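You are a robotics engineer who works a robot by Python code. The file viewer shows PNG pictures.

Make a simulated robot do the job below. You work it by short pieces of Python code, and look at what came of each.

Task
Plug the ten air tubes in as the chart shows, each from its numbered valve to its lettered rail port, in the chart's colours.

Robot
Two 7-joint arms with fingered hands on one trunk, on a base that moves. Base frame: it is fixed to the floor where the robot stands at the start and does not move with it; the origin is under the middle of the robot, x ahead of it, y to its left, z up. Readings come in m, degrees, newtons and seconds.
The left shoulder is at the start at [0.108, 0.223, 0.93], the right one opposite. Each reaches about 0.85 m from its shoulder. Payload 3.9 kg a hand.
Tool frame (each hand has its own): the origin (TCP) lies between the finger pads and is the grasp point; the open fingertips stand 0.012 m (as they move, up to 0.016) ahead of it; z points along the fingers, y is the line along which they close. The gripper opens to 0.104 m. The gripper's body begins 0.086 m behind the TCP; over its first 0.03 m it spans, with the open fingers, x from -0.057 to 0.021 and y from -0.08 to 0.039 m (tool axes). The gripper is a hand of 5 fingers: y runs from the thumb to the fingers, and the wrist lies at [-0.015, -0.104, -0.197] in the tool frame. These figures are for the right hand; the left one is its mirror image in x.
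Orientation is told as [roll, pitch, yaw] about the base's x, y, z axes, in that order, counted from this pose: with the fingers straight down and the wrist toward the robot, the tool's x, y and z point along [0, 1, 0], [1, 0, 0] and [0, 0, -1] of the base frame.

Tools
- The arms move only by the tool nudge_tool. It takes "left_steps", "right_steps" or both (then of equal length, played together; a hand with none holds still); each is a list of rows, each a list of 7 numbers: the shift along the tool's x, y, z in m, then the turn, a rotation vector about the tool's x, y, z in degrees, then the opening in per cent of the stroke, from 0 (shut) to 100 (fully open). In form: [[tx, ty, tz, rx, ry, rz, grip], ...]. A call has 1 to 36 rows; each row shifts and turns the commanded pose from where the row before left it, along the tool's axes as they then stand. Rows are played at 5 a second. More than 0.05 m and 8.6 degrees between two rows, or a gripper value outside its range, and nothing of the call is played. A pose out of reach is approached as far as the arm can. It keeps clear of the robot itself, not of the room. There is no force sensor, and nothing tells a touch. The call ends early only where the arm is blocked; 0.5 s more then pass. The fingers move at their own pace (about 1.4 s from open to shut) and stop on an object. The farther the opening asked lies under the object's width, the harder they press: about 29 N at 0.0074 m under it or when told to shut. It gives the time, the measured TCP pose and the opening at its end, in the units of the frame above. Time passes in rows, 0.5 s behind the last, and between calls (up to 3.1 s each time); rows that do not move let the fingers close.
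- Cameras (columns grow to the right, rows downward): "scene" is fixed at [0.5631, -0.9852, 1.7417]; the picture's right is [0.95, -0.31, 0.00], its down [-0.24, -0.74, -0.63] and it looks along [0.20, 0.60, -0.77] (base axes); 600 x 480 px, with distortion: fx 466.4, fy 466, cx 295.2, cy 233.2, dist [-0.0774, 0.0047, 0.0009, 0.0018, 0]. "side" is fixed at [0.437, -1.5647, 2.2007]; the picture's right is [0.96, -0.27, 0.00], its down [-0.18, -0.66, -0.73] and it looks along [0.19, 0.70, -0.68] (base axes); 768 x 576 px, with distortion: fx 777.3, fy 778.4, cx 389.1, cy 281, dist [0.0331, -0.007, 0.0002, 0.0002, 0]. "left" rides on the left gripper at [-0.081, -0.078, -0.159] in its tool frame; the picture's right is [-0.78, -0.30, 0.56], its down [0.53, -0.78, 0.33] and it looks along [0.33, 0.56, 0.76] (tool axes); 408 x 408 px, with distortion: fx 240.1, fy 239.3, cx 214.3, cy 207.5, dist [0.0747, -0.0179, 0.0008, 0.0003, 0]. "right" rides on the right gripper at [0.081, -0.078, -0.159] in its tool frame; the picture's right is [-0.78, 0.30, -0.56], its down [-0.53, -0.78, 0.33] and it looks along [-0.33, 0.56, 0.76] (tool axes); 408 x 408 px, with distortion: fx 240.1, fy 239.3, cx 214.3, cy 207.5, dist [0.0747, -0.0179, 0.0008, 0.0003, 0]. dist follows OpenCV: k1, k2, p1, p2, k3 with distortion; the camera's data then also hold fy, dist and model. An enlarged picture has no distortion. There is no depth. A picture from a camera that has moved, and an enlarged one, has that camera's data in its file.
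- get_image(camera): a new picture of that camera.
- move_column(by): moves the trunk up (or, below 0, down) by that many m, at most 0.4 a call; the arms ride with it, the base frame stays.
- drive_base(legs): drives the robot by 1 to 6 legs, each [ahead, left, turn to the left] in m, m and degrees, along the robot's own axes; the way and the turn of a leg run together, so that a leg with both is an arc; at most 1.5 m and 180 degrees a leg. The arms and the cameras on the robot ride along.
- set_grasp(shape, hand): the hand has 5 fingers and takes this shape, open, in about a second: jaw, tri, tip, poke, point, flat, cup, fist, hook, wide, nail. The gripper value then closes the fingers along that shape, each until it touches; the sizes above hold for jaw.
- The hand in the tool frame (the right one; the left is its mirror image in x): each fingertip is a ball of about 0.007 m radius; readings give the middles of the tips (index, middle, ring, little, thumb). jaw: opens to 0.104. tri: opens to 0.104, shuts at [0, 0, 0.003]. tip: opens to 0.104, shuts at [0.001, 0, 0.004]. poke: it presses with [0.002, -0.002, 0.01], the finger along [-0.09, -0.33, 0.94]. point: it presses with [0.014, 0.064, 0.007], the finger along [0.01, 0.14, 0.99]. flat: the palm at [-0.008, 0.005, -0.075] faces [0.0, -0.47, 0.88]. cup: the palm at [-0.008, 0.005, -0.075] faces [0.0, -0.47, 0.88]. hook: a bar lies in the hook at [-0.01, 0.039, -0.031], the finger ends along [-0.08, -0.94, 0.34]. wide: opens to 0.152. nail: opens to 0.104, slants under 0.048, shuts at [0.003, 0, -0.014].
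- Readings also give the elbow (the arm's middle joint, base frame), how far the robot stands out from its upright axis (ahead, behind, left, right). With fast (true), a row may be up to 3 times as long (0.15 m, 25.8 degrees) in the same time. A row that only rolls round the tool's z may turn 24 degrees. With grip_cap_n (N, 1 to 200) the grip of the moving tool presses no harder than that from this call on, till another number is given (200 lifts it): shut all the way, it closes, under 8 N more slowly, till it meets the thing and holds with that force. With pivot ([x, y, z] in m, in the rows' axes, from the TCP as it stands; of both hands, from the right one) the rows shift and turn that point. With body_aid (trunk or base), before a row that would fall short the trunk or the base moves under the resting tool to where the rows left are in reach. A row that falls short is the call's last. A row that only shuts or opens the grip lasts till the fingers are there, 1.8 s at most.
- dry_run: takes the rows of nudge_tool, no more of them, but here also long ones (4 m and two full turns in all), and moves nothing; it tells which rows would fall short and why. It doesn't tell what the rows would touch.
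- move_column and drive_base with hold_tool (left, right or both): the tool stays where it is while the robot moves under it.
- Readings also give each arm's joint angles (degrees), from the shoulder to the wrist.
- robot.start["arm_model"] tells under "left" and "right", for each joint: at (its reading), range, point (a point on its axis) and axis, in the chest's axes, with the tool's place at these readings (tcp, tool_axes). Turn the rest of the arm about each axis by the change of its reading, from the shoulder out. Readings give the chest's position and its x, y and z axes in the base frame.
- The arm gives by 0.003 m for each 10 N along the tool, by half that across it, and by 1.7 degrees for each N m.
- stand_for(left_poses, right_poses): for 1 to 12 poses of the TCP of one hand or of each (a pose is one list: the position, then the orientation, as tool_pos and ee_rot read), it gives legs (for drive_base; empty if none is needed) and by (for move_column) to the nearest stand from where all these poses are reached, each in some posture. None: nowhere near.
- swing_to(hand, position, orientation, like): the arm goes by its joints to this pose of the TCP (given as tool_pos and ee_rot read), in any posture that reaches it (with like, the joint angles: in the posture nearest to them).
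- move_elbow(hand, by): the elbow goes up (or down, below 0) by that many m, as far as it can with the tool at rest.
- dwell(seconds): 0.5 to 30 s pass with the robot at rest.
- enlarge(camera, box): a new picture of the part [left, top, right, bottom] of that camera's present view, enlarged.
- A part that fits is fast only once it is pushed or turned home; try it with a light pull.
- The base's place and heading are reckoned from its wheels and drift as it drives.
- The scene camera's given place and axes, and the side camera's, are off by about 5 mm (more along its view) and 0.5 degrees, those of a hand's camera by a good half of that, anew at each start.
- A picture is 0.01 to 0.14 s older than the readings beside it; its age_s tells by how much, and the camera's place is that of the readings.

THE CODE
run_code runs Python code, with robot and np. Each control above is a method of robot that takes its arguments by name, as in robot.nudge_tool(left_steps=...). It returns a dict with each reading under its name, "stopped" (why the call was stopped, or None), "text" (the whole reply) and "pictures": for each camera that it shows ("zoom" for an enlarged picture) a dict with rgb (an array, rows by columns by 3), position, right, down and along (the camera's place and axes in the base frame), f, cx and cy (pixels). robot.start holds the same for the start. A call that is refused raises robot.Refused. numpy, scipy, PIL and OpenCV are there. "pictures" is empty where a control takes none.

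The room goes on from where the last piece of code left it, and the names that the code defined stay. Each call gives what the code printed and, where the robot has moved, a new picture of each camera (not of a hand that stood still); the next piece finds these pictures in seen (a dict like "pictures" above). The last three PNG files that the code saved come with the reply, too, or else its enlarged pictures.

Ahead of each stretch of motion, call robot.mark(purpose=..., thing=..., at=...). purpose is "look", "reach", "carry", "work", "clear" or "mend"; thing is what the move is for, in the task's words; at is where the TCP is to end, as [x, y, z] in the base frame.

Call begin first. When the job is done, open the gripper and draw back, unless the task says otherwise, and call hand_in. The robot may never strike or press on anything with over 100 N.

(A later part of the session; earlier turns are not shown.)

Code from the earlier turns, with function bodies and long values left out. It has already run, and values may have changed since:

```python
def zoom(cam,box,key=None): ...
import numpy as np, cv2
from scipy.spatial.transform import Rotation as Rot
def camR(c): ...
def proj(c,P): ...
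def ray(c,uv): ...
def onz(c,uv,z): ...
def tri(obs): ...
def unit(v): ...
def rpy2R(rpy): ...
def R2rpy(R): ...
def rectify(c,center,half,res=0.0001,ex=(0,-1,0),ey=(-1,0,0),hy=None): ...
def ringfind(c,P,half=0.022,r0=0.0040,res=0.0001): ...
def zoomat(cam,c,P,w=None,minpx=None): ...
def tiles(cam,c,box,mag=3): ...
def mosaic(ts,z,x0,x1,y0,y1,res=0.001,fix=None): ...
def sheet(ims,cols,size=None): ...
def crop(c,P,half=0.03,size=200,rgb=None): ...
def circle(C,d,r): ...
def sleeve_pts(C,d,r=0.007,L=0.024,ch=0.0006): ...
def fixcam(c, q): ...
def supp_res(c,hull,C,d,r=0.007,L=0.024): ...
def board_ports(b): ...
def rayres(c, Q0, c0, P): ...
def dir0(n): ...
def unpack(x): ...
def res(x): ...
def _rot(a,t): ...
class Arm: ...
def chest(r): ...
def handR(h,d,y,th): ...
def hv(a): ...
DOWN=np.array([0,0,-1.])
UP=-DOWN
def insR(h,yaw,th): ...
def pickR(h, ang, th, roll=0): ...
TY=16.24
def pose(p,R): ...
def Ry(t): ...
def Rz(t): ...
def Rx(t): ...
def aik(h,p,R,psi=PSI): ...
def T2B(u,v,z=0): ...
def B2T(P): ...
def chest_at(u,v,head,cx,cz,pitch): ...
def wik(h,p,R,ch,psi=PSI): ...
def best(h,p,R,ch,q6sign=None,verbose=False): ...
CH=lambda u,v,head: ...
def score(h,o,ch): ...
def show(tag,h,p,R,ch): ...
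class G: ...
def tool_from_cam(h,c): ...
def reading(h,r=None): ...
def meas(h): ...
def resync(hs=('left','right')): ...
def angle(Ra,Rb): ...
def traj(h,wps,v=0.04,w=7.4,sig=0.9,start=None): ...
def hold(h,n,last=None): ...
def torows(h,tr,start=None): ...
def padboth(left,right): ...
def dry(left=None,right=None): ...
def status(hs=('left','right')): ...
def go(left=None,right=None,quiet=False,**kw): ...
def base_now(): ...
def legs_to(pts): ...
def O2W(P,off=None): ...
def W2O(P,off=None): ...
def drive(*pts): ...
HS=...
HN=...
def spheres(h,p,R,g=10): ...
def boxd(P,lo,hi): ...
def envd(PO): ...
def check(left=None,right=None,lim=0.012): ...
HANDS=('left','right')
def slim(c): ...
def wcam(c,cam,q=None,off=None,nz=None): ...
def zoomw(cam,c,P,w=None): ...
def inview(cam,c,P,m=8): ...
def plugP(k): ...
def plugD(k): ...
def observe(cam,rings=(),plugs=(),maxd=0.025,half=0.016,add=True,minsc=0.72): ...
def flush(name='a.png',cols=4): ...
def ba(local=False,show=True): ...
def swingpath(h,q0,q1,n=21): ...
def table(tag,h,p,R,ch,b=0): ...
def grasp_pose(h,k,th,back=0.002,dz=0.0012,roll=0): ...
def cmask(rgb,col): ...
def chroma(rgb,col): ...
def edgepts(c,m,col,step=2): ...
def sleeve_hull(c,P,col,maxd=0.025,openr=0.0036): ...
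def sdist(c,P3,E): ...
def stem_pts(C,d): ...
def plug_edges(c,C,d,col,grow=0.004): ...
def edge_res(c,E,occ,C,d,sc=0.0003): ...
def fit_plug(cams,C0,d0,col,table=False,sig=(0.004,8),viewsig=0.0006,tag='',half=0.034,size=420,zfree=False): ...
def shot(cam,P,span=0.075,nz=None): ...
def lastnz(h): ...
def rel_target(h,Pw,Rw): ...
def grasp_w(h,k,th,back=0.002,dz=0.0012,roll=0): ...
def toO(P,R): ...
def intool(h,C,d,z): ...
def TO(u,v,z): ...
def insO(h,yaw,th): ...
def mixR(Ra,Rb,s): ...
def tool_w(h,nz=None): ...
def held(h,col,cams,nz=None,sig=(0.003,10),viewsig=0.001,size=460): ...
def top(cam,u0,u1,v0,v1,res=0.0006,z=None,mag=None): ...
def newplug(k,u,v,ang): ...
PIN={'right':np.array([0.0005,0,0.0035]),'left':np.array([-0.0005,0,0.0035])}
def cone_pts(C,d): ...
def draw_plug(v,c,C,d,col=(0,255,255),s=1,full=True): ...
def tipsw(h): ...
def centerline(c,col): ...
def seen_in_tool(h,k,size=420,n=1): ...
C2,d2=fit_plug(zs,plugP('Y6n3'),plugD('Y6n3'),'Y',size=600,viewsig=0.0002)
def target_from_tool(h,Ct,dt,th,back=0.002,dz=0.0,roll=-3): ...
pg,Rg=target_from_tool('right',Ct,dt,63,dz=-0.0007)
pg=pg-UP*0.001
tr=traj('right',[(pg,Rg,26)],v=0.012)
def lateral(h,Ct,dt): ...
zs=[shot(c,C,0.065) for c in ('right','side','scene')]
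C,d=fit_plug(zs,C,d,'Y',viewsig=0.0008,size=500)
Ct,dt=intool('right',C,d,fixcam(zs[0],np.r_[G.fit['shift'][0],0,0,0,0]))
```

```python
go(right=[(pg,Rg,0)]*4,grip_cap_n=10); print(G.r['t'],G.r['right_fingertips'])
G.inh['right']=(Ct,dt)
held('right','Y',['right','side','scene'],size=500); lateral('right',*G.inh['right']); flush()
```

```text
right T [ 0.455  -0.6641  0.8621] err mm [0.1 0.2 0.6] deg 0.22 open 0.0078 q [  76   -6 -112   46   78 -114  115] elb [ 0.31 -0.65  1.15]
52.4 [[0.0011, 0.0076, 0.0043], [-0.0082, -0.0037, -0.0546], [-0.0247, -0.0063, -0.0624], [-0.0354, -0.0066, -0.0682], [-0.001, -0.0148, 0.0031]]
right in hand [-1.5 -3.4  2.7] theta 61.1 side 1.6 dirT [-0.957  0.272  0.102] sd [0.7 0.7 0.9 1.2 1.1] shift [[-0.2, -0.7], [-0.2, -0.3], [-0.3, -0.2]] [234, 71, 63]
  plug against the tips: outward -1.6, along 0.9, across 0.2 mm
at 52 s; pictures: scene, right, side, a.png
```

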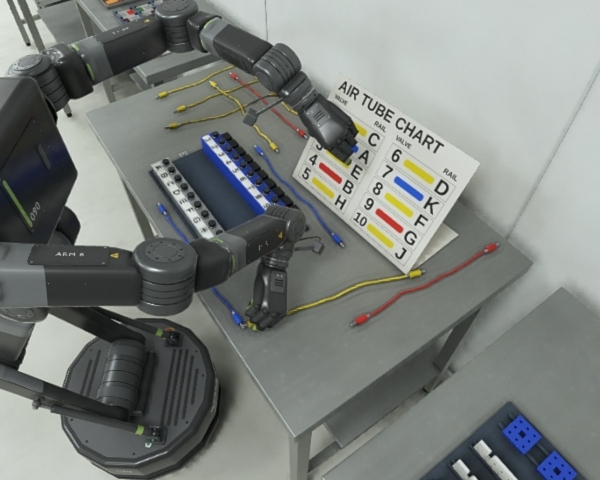

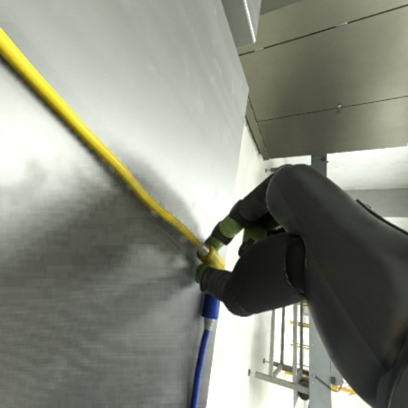

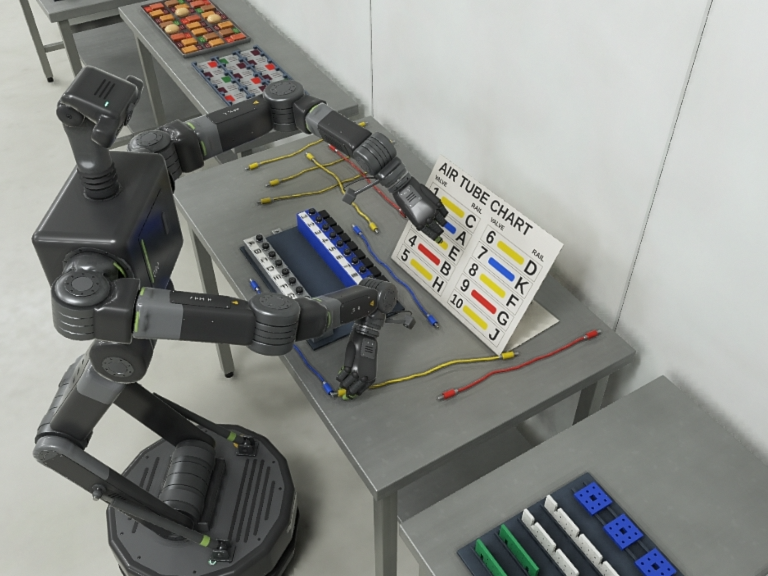

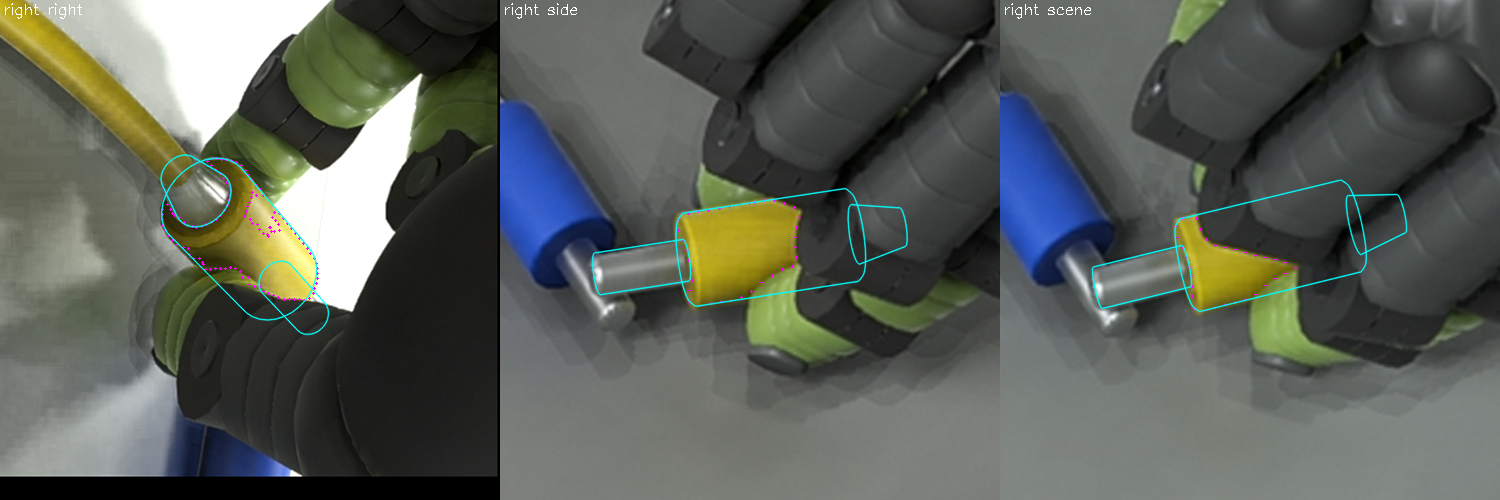

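```python
def pickO(h,ang,th,roll=0): return Rz(-G.off[2])@pickR(h,TY+ang,th,roll)
p,R=G.cmd['right']
trR=traj('right',[(p+UP*0.025+TO(0.01,0,0)-TO(0,0,0),R,0,0.02),(TO(0.53,-0.77,1.0),pickO('right',-160,61,-5)),(TO(0.66,-0.82,1.12),pickO('right',-135,61,-25)),(TO(0.70,-0.83,1.20),pickO('right',-130,61,-35))])
trL=traj('left',[(TO(0.70,-0.46,1.06),insO('left',-45,50),32)])
check(trL,trR); dry(trL,trR)
```

```text
check(16 rows): right table ttip 3.0mm@0
dry(16 rows): every row is in reach
left fingertips at the last pose, as now bent (base frame): [[0.815, -0.253, 1.057], [0.813, -0.2, 1.083], [0.818, -0.184, 1.076], [0.823, -0.173, 1.072], [0.775, -0.23, 1.058]]
right fingertips at the last pose, as now bent (base frame): [[0.907, -0.598, 1.2], [0.877, -0.563, 1.239], [0.862, -0.568, 1.25], [0.854, -0.573, 1.258], [0.888, -0.591, 1.189]]
at 52 s; pictures: scene, side
```

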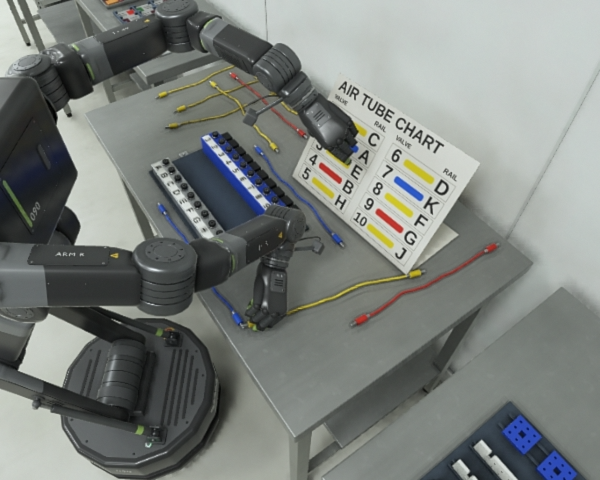

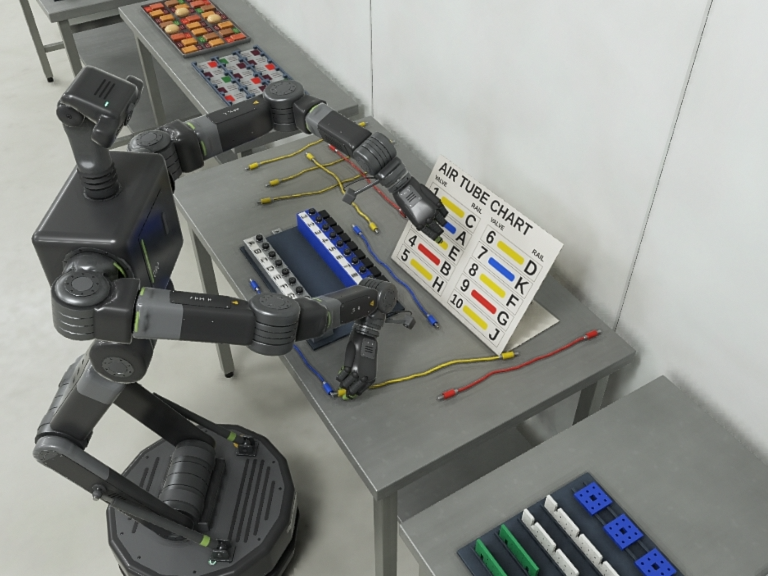

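```python
trR=traj('right',[(p+UP*0.025+TO(0.01,0,0)-TO(0,0,0),R,0,0.02),(TO(0.53,-0.77,1.0),pickO('right',-160,61,-5)),(TO(0.66,-0.82,1.11),pickO('right',-135,61,-25)),(TO(0.70,-0.83,1.18),pickO('right',-130,61,-35))])
robot.mark(purpose='carry',thing='yellow tube for valve 10 and port J, lifted off the chart corner',at=[float(x) for x in trR[-1][0]])
go(trL,trR); print(G.r['right_fingertips'])
held('right','Y',['right','side','scene'],size=460); lateral('right',*G.inh['right'])
z=shot('side',T2B(0.78,-0.79,0.90),0.2); G.ims.append(cv2.resize(z['rgb'],(613,460))); flush(cols=2)
```

```text
left T [ 0.6985 -0.4518  1.0583] err mm [ 0.8  1.  -1.7] deg 0.18 open 0.0349 q [ 72  64 -76  91 123 -39  13] elb [ 0.57 -0.01  1.19]
right T [ 0.6984 -0.823   1.1757] err mm [-1.1 -0.8 -4.3] deg 0.27 open 0.008 q [ 102   -1 -110   50   34  -74   70] elb [ 0.3  -0.69  1.3 ]
[[0.0026, 0.0082, 0.0042], [-0.0078, -0.0018, -0.0573], [-0.0245, -0.004, -0.0645], [-0.0365, -0.0055, -0.0694], [-0.0015, -0.0159, 0.0029]]
right in hand [-0.8 -3.4  3.1] theta 68.3 side 5.4 dirT [-0.629 -0.762  0.154] sd [0.6 0.9 0.8 0.6 0.8] shift [[0.1, -0.2], [-0.1, -0.1], [-0.5, -0.1]] [205, 103, 123]
  plug against the tips: outward -0.9, along 1.1, across 0.4 mm
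at 56 s; pictures: scene, right, left, side, a.png
```

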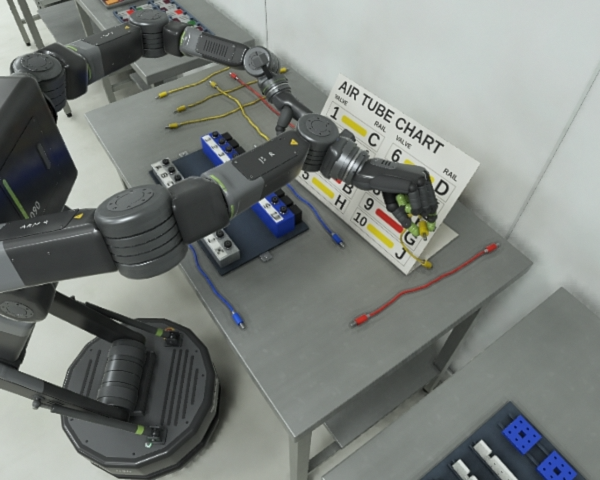

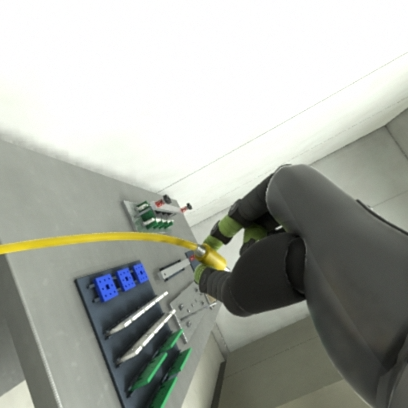

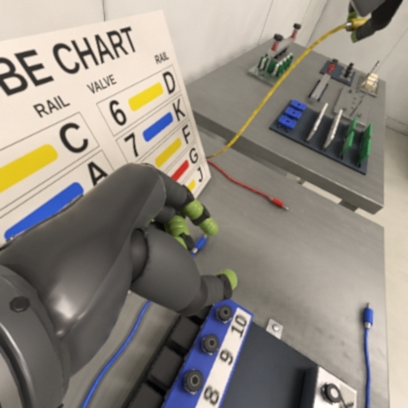

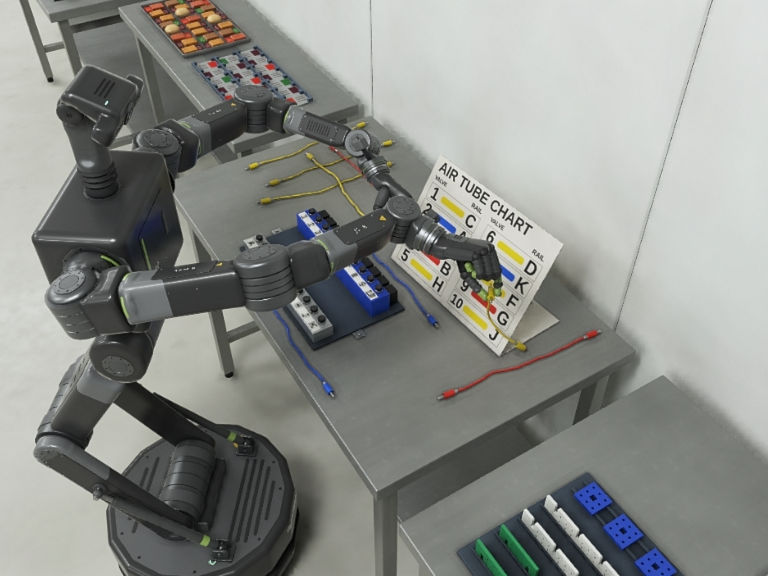

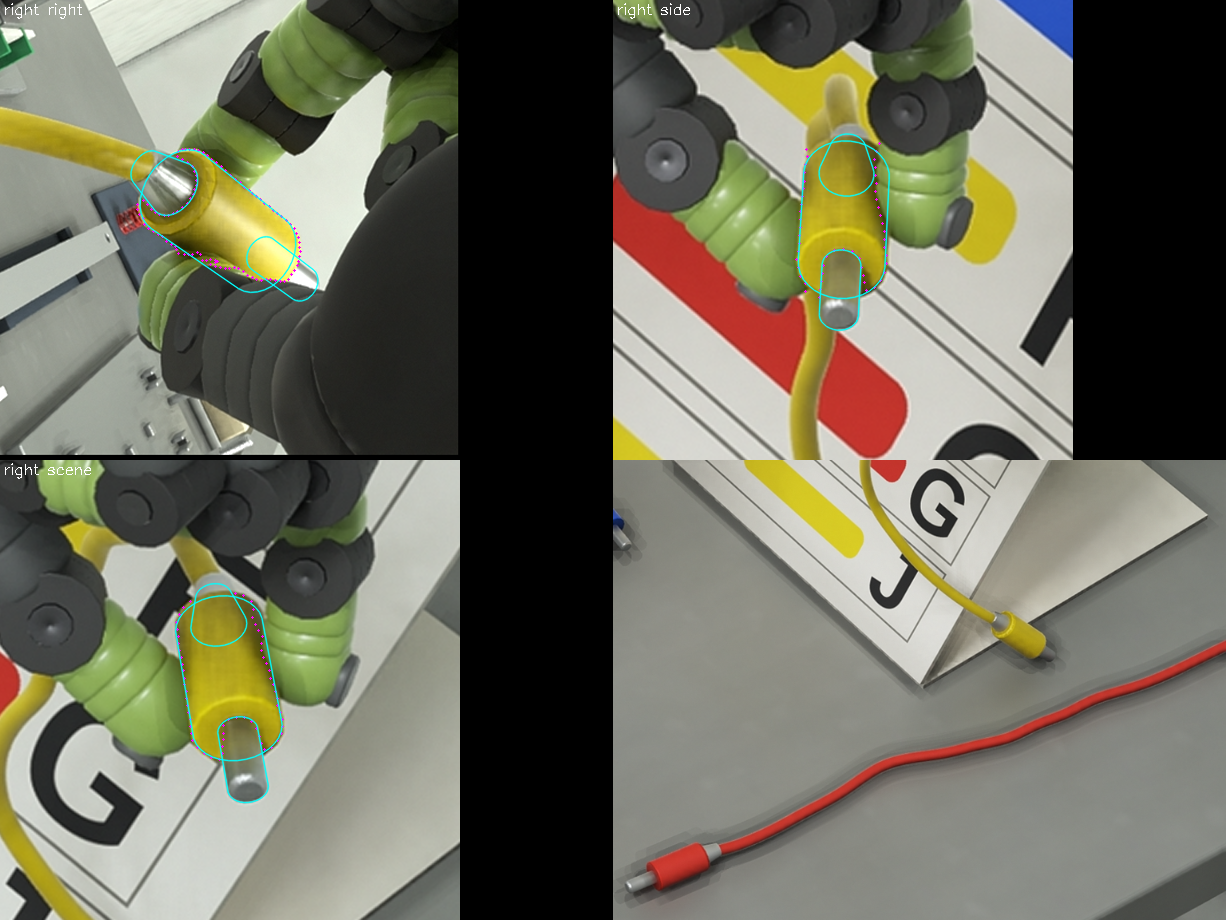

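```python
p,R=G.cmd['right']
def turn(axis,deg): return Rot.from_rotvec(unit(axis)*np.radians(deg)).as_matrix()
ax=hv(TY-40)
trR=traj('right',[(TO(0.68,-0.83,1.28),turn(ax,-20)@R),(TO(0.61,-0.67,1.37),turn(ax,-42)@pickO('right',-128,61,-42))],v=0.03)
print(trR[-1][1]@G.inh['right'][1])
check(right=trR); dry(right=trR)
robot.mark(purpose='carry',thing='yellow tube, bringing its free plug to the left hand',at=[float(x) for x in trR[-1][0]])
go(right=trR); print(G.r['right_fingertips'])
held('right','Y',['right','side'],size=460); lateral('right',*G.inh['right']); flush()
```

```text
[-0.2294 -0.5853  0.7777]
check(13 rows): clear
dry(13 rows): every row is in reach
right fingertips at the last pose, as now bent (base frame): [[0.775, -0.469, 1.371], [0.748, -0.415, 1.385], [0.736, -0.413, 1.4], [0.729, -0.411, 1.41], [0.753, -0.472, 1.362]]
right T [ 0.6066 -0.6632  1.3692] err mm [-2.  -0.8 -0.8] deg 0.27 open 0.0073 q [ 114   -3  -95   80   15 -107   29] elb [ 0.29 -0.67  1.37]
[[0.0009, 0.0083, 0.0033], [-0.0088, -0.0021, -0.0567], [-0.0245, -0.004, -0.0645], [-0.0363, -0.0055, -0.0687], [-0.0015, -0.0159, 0.0029]]
right in hand [-1.  -3.4  1.4] theta 78.1 side 6.0 dirT [-0.399 -0.34   0.851] sd [0.7 1.5 1.1 1.2 1.8] shift [[0.3, -0.3], [-0.2, 0.5]] [266, 89]
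  plug against the tips: outward -1.8, along 0.4, across 0.4 mm
at 60 s; pictures: scene, right, side, a.png
```

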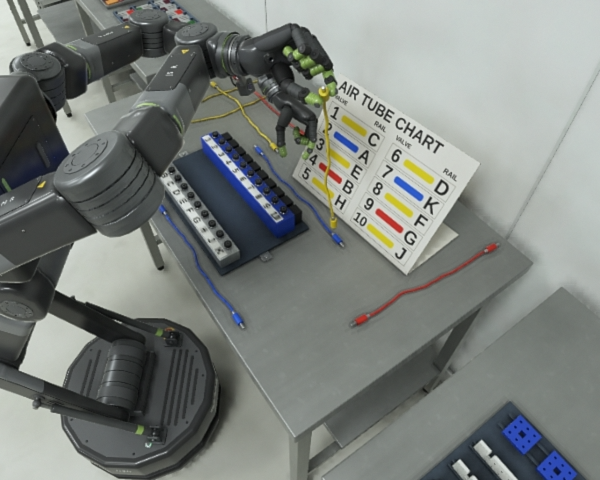

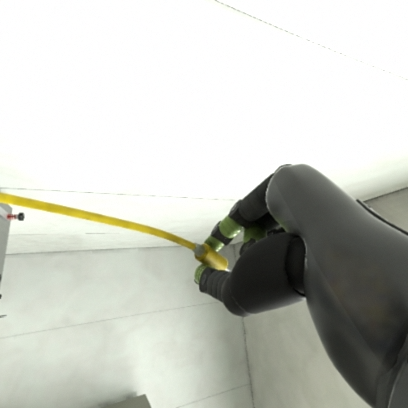

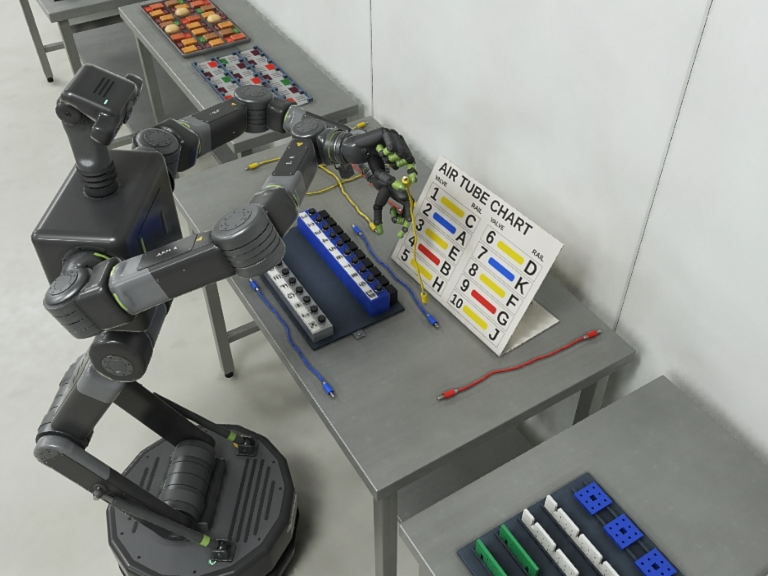

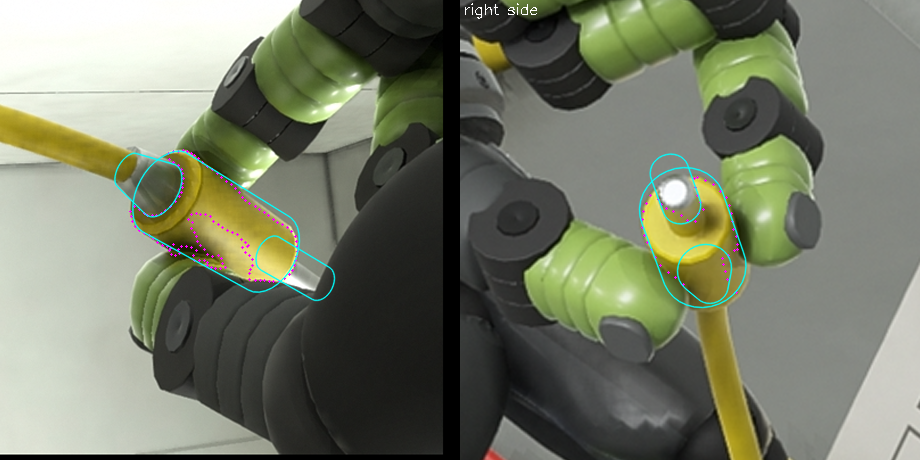

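```python
def cmask(rgb,col):
    f=cv2.GaussianBlur(rgb.astype(np.float32),(0,0),0.8); r,g,b=f[...,0],f[...,1],f[...,2]
    if col=='Y': s=(np.minimum(r,g)-b)/(np.maximum(r,g)+20); m=(((s>0.44)|((s>0.3)&(r>225)))&(r>g*0.97))|((s>0.2)&(r>g*1.07)&(r>150))
    elif col=='R': s=(r-np.maximum(g,b))/(r+20); m=(s>0.43)|((s>0.25)&(r>200))
    else: s=(b-r)/(b+20); m=((s>0.45)|((s>0.25)&(b>200)))&(b>g*1.12)&(b>55)
    return m.astype(np.uint8)
def plug_edges(c,C,d,col,grow=0.004):
    m=cv2.morphologyEx(cmask(c['rgb'],col),cv2.MORPH_CLOSE,np.ones((3,3),np.uint8)); E,occ=edgepts(c,m,col)
    if len(E)==0: return E,occ
    mpp=((C-c['position'])@camR(c)[2])/c['f']; H,W=m.shape
    k=(sdist(c,sleeve_pts(C,d,G.rs,G.Ls),E)*mpp<grow)&(E[:,0]>2)&(E[:,1]>2)&(E[:,0]<W-3)&(E[:,1]<H-3)
    tube=np.vstack([circle(C-d*(G.Ls/2+0.0075),d,0.0035),circle(C-d*(G.Ls/2+0.03),d,0.006)])
    k&=sdist(c,tube,E)>0; E,occ=E[k],occ[k]
    if len(E)<8: return E,occ
    hl=cv2.convexHull(E.astype(np.float32)); ins=np.array([cv2.pointPolygonTest(hl,(float(e[0]),float(e[1])),True) for e in E])*mpp
    fr=cone_pts(C,d) if (C-c['position'])@d>0 else stem_pts(C,d)
    k=(ins<0.0006+grow*0.3)|(np.abs(sdist(c,fr,E))*mpp<max(0.0008,grow*0.4))
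    return E[k],occ[k]
cs={c:wcam(robot.get_image(camera=c)['pictures'][c],c) for c in ('scene','side','left')}
P,e=tri([(cs['scene'],(334,222)),(cs['side'],(425,297))]); print(B2T(P),e)
p,R=tool_w('right'); P=onz(cs['side'],(425,297),0.99); print(B2T(P),proj(cs['left'],P))
G.ims=[cv2.resize(z['rgb'],None,fx=460/z['rgb'].shape[0],fy=460/z['rgb'].shape[0]) for z in (shot(c,P,0.12) for c in ('left','scene','side')) if z is not None]; flush()
```

```text
[ 0.6877 -0.6275  0.9976] [0.0002 0.0002]
[ 0.6924 -0.6211  0.99  ] [[257.705  197.3836]]
at 65 s; pictures: a.png
```

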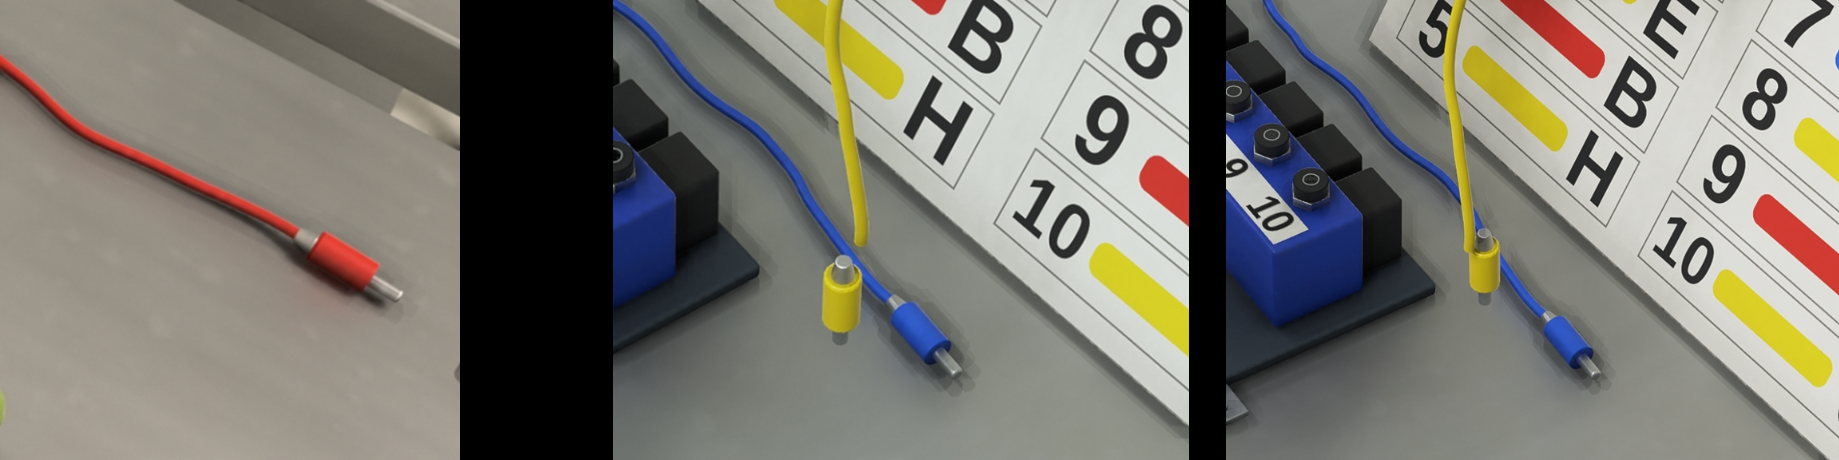

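```python
ims=[]
for i in range(6):
    g=robot.enlarge(camera='side',box=[370.,255.,480.,337.]); z=g['pictures']['zoom']; ims.append(z['rgb']); print(g.get('taken'),g['text'])
sheet(ims,3,(512,382)).save('a.png')
```

```text
None 6.98 times; it has an f, cx and cy of its own
None 6.98 times; it has an f, cx and cy of its own
None 6.98 times; it has an f, cx and cy of its own
None 6.98 times; it has an f, cx and cy of its own
None 6.98 times; it has an f, cx and cy of its own
None 6.98 times; it has an f, cx and cy of its own
at 68 s; pictures: a.png
```

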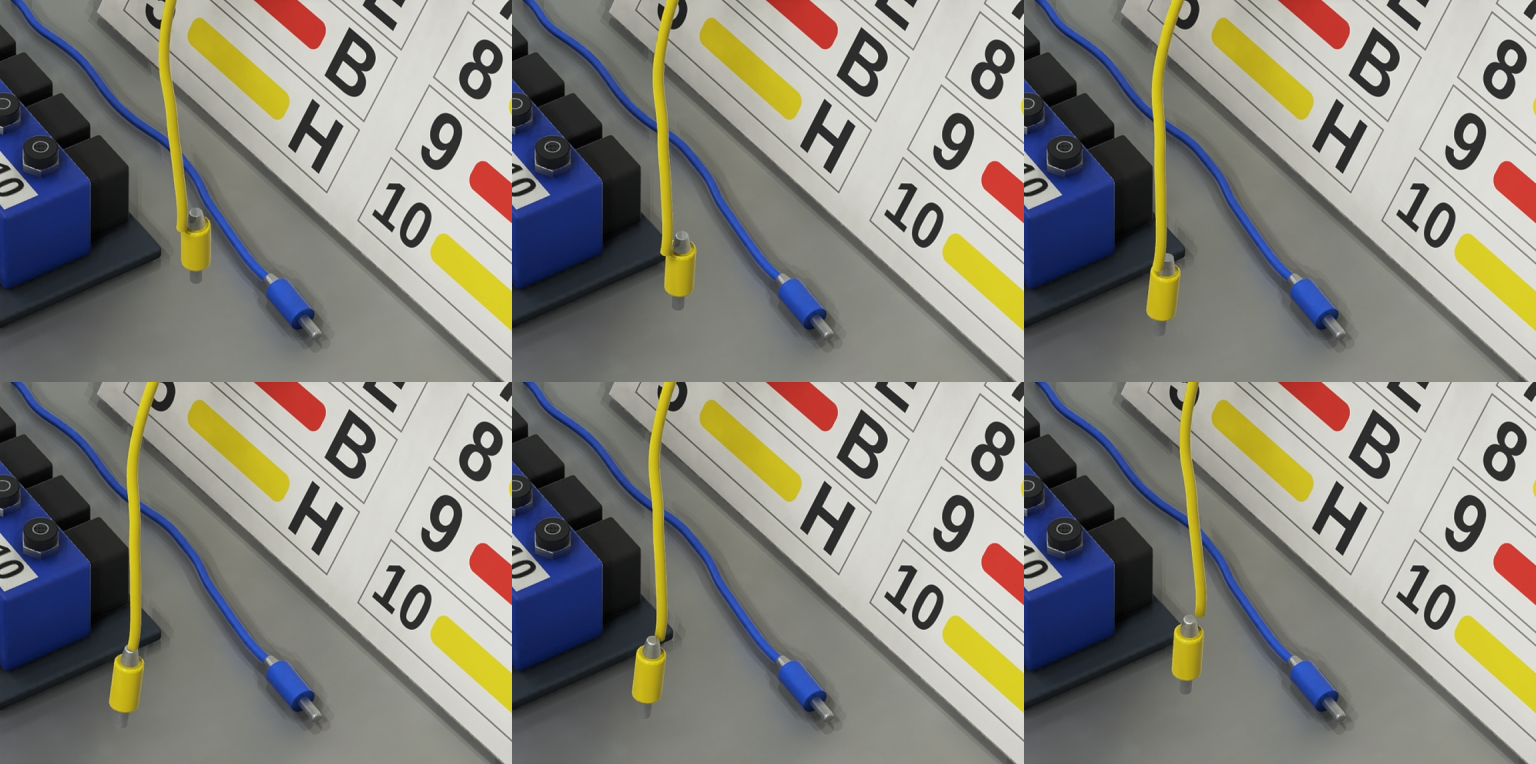

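```python
p,R=G.cmd['right']
dv=TO(-0.035,-0.05,0)-TO(0,0,0)
trR=traj('right',[(p+dv-UP*0.10,R),(p+dv-UP*0.124,R,0,0.008)],v=0.02)
check(right=trR)
robot.mark(purpose='carry',thing='yellow tube, standing its free plug on the table',at=[float(x) for x in trR[-1][0]])
go(right=trR)
P=T2B(0.63,-0.685,0.877)
G.ims=[cv2.resize(z['rgb'],None,fx=460/z['rgb'].shape[0],fy=460/z['rgb'].shape[0]) for z in (shot(c,P,0.16) for c in ('left','scene','side')) if z is not None]; flush()
```

```text
check(12 rows): clear
right T [ 0.5724 -0.7137  1.2443] err mm [-1.4 -0.9 -1.7] deg 0.34 open 0.0074 q [ 103    7 -103   95    8 -112   40] elb [ 0.27 -0.72  1.3 ]
at 71 s; pictures: scene, right, side, a.png
```

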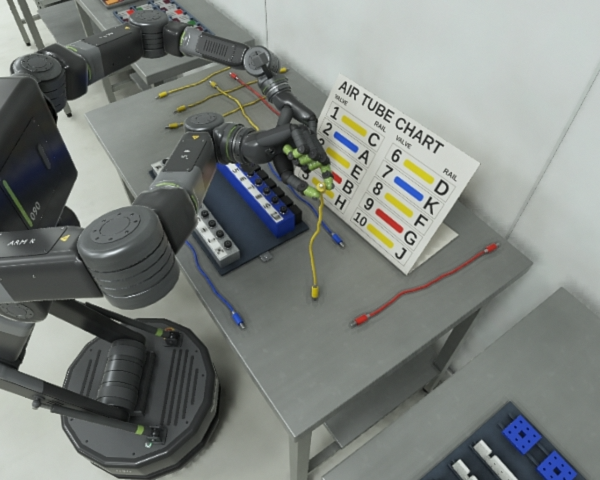

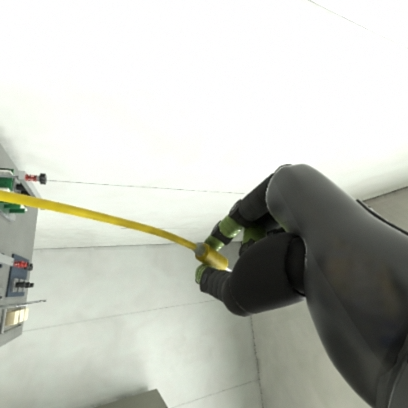

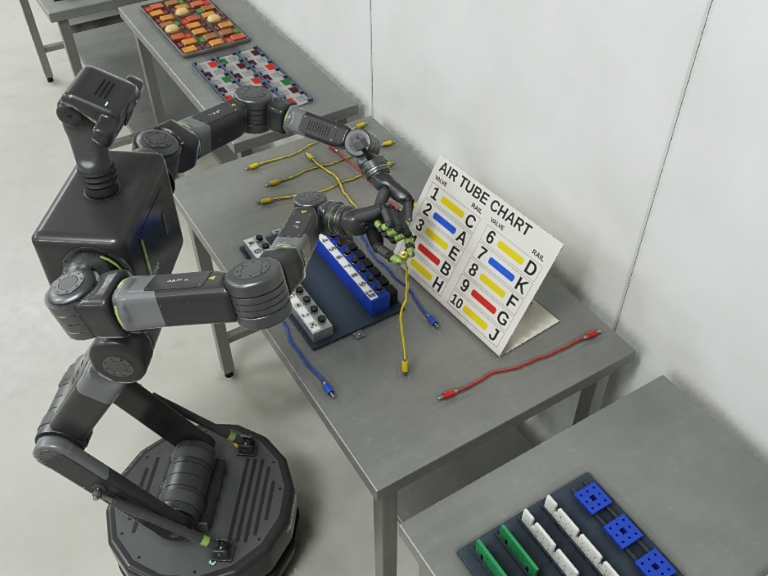

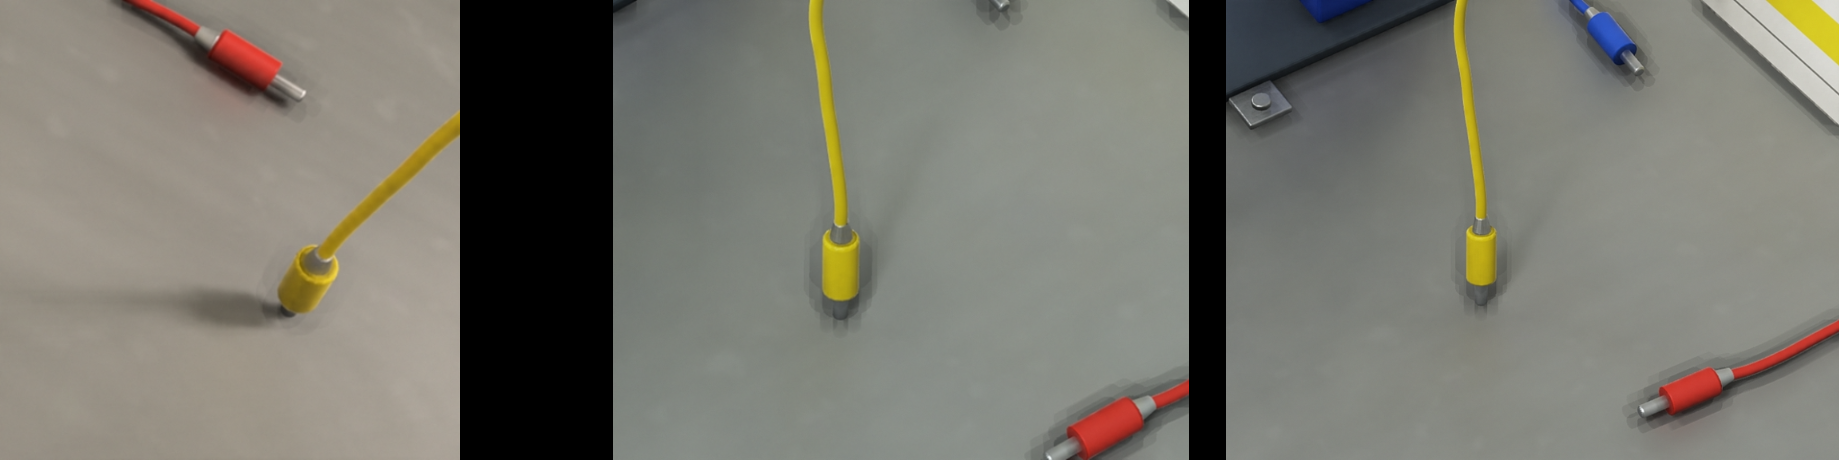

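```python
observe('left',rings=['10','9','8','K'],plugs=['R2n','B2r2']); ba(); G.ims=[]
def find_plug(col,P,cams,d0=DOWN,span=0.14,nz=None,maxd=0.05):
    obs=[]
    for c in cams:
        z=shot(c,P,span,nz=nz if c in HANDS else None)
        if z is None: continue
        o=sleeve_hull(z,P,col,maxd)
        if o is not None: obs.append((z,o[0]))
    C,e=tri(obs); print('rough',B2T(C),e*1000); return C
C=find_plug('Y',T2B(0.63,-0.685,0.877),('left','scene','side'),nz=lastnz('left'))
zs=[shot(c,C,0.07,nz=lastnz('left') if c=='left' else None) for c in ('left','scene','side')]
C,d=fit_plug(zs,C,T2B(-0.2,-0.25,-1),'Y',sig=(0.003,25),size=460); print(B2T(C),B2T(d),G.fit); flush()
Cf,df=C,d
```

```text
left 10(-1.5,-0.8) 9(-1.6,-0.8) 8(-1.8,-0.8) R2n(-1.4,0.8,1.4deg) rim 0.70 B2r2(0.1,0.2,2.7deg) rim 0.80
scene [-5.1  3.4 -5.8] [-0.2   0.3   0.17] sd [1.4 1.  1.5]
side [3.4 1.8 0.5] [-0.21 -0.16 -0.05] sd [2.1 1.5 2.4]
left [ 1.6 -0.2 -4. ] [ 0.09  0.07 -0.58] sd [0.8 0.8 0.8]
right [-1.5 -1.4  3.7] [-0.14  0.06 -0.28] sd [0.6 0.8 0.8]
board [ 0.6688  0.0524  0.2859  0.038   0.1549 -0.      0.9238  0.9016] sd [1.  0.8 1.5 0.  0.2 0.1 0.5 0.5] zp,r,L [0.8577 0.0067 0.0251] sd [0.47 0.03 0.11]
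off [ 7.  -4.8] -0.47 rms 0.48
 nz left [-0.4  0.2 -0. ] [-0.04 -0.07 -0.06]
 nz left [-0.2 -0.1 -0.2] [ 0.01  0.02 -0.03]
rough [ 0.6019 -0.6843  0.8757] [0.2613 0.1758 0.1213]
[ 0.602  -0.6842  0.8761] [-0.176  -0.2818 -0.9432] {'sd': array([0.0004, 0.0005, 0.0006, 0.0154, 0.0079]), 'shift': array([[ 0.    , -0.0002],
       [-0.0001,  0.    ],
       [-0.0001, -0.0001]]), 'n': [78, 100, 101]}
at 71 s; pictures: a.png
```

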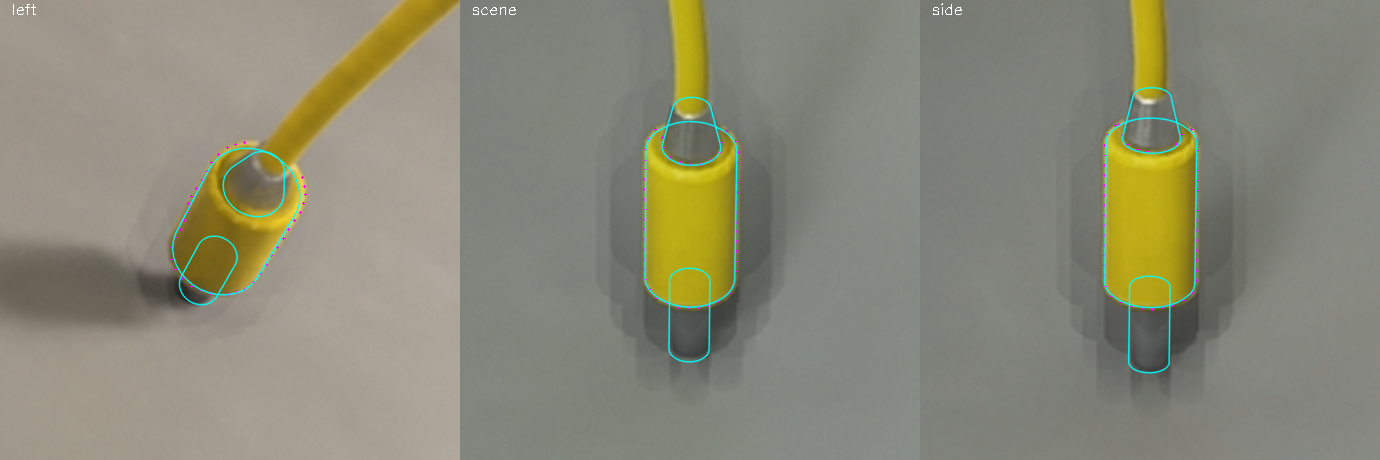

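```python
def overlay_hand(h,cam,span=0.2,size=700,off=-0.04):
    p,R=tool_w(h); P=p+R[:,2]*off; z=shot(cam,P,span); s=size/z['rgb'].shape[1]; v=cv2.resize(z['rgb'],None,fx=s,fy=s,interpolation=cv2.INTER_CUBIC)
    Cs,rs_=spheres(h,p,R,G.grip[h])
    for c_,r_,n in zip(Cs,rs_,HN):
        uv=proj(z,circle(c_,unit(c_-z['position']),r_))*s; cv2.polylines(v,[uv.astype(np.int32)],True,(255,0,0),1); cv2.putText(v,n,tuple(uv.mean(0).astype(int).tolist()),0,0.4,(255,255,0))
    G.ims.append(v)
overlay_hand('right','scene'); overlay_hand('right','side'); overlay_hand('left','scene'); 
p,R=tool_w('right'); print(proj(wcam(robot.get_image(camera='left')['pictures']['left'],'left'),p))
flush(cols=2)
```

```text
[[544.3771  -2.3176]]
at 71 s; pictures: a.png
```

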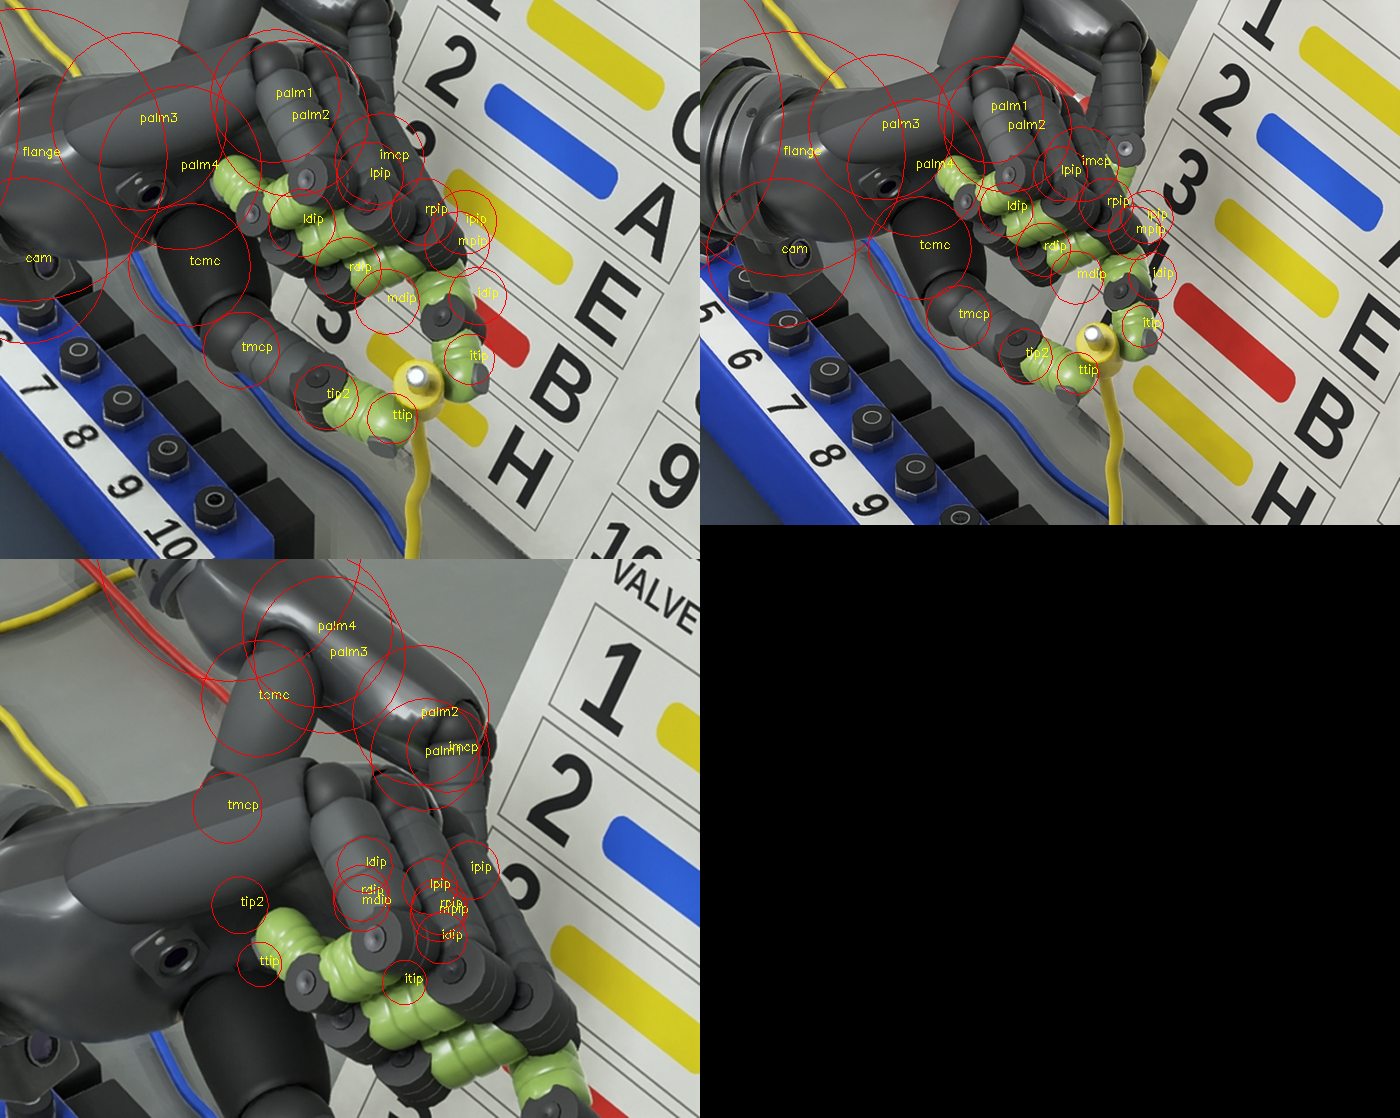

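```python
p,R=tool_w('right'); P=p-R[:,2]*0.04
zA=shot('scene',P,0.2); zB=shot('side',P,0.2); sA=700/zA['rgb'].shape[1]; sB=700/zB['rgb'].shape[1]
for n,a,b,x in (('lpip',(307,177),(308,176),-0.05),('ldip',(252,213),(264,200),-0.046),('rpip',(370,205),(363,196),-0.035),('rdip',(283,243),(290,228),-0.033),('mpip',(415,228),(402,213),-0.018),('mdip',(328,272),(326,255),-0.017),('idip',(440,318),(427,292),-0.006),('tip',(317,378),(318,340),-0.008)):
    Q,e=tri([(zA,np.array(a)/sA),(zB,np.array(b)/sB)]); dd=R.T@ray(zA,np.array(a)/sA); o=R.T@(zA['position']-p)
    print(n,(R.T@(Q-p)*1000).round(0),e[0].round(4),((o+dd*(x-o[0])/dd[0])*1000).round(0))
```

```text
lpip [-55.   8. -42.] 0.0006 [-50.   9. -45.]
ldip [-58.  -9. -42.] 0.0001 [-46.  -9. -50.]
rpip [-34.  18. -36.] 0.0003 [-35.  17. -35.]
rdip [-35.  -8. -43.] 0.0004 [-33.  -8. -44.]
mpip [-22.  24. -29.] 0.0009 [-18.  23. -31.]
mdip [-22.  -4. -34.] 0.0007 [-17.  -3. -37.]
idip [ 14.  15. -20.] 0.0007 [ -6.  14. -10.]
tip [ -3. -24. -20.] 0.0001 [ -8. -23. -18.]
at 71 s; pictures: 486_zoom.png, 488_zoom.png
```

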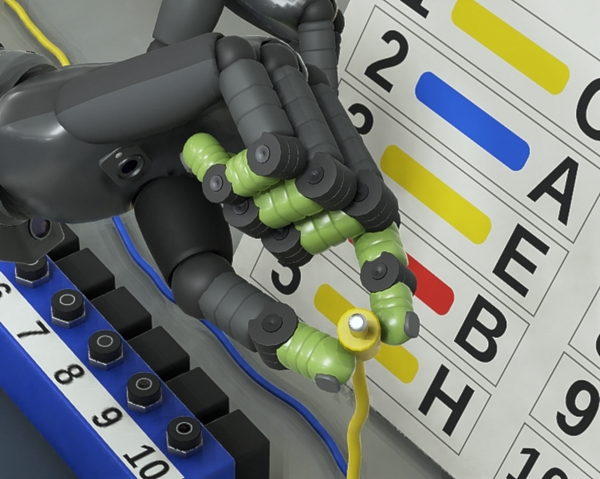

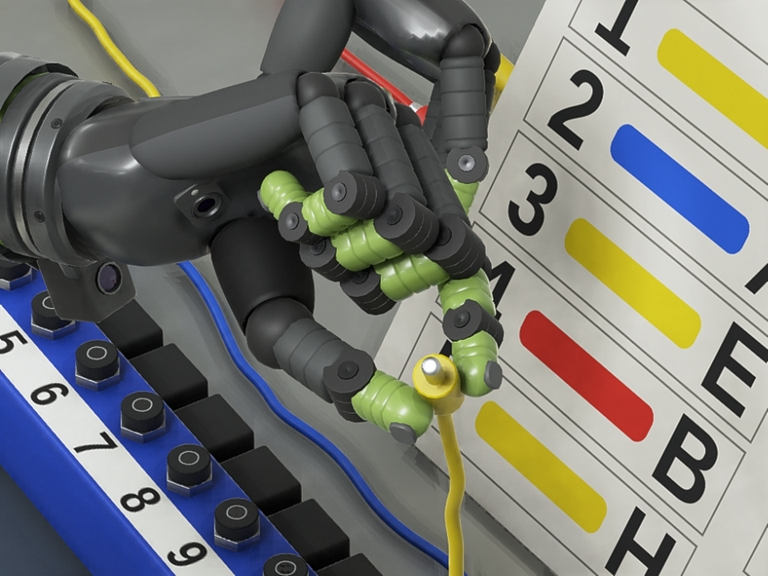

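```python
HS[0]=[0,0.012,0.003,.007]; HS[4]=[0,-0.012,0.003,.007]
HS[1]=[0.001,0.018,-0.011,.0085]; HS[2]=[0.004,0.027,-0.029,.009]; HS[3]=[0.008,0.024,-0.068,.013]; HS[5]=[0,-0.023,-0.017,.009]
HS[8:14]=[[-0.011,0.025,-0.028,.0095],[-0.010,0.0,-0.029,.009],[-0.028,0.019,-0.033,.0095],[-0.026,-0.004,-0.037,.009],[-0.044,0.011,-0.043,.0095],[-0.040,-0.006,-0.045,.009]]
Rl=insO('left',-38,57); lean=hv(TY+52)
pre=W2O(Cf)+lean*0.04+UP*0.012
p,R=G.cmd['left']
trL=traj('left',[(pre+lean*0.03+UP*0.06,Rl,30),(pre,Rl,30)],v=0.035)
trR=traj('right',[(G.cmd['right'][0]+UP*0.0035,None)],v=0.002)
check(trL,trR); dry(trL,trR)
robot.mark(purpose='reach',thing='free plug of the yellow tube, for valve 10',at=[float(x) for x in W2O(Cf)])
go(trL,trR); print(G.r['left_fingertips'])
zs=[shot(c,Cf,0.07) for c in ('left','scene','side')]
C,d=fit_plug(zs,Cf,df,'Y',sig=(0.004,15),size=460,viewsig=0.001); print(B2T(C),B2T(d),G.fit); flush()
```

```text
check(11 rows): left ports wrist -8.4mm@10; left valves flange -4.5mm@10
dry(11 rows): every row is in reach
left fingertips at the last pose, as now bent (base frame): [[0.802, -0.458, 0.886], [0.793, -0.403, 0.906], [0.796, -0.387, 0.898], [0.799, -0.376, 0.892], [0.757, -0.439, 0.886]]
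right fingertips at the last pose, as now bent (base frame): [[0.756, -0.526, 1.251], [0.728, -0.473, 1.265], [0.718, -0.47, 1.28], [0.709, -0.469, 1.289], [0.735, -0.529, 1.242]]
left T [ 0.6234 -0.6466  0.8875] err mm [-0.7 -0.7 -0.6] deg 0.26 open 0.0325 q [ 59  32 -86  74 108  -9  26] elb [ 0.57 -0.17  1.09]
right T [ 0.573  -0.7125  1.2485] err mm [-1.2  0.4 -1. ] deg 0.23 open 0.0073 q [ 103    7 -103   95    8 -112   40] elb [ 0.28 -0.72  1.31]
[[0.0005, 0.0224, 0.0044], [0.0088, -0.0043, -0.0471], [0.0251, -0.0067, -0.0561], [0.0358, -0.0083, -0.0622], [0.0002, -0.0231, 0.0035]]
[ 0.6058 -0.6811  0.8754] [-0.3412 -0.431  -0.8354] {'sd': array([0.0006, 0.0007, 0.001 , 0.0223, 0.0117]), 'shift': array([[ 0.0007,  0.0002],
       [ 0.    , -0.    ],
       [ 0.0002, -0.0003]]), 'n': [174, 101, 100]}
at 74 s; pictures: scene, right, left, side, a.png
```

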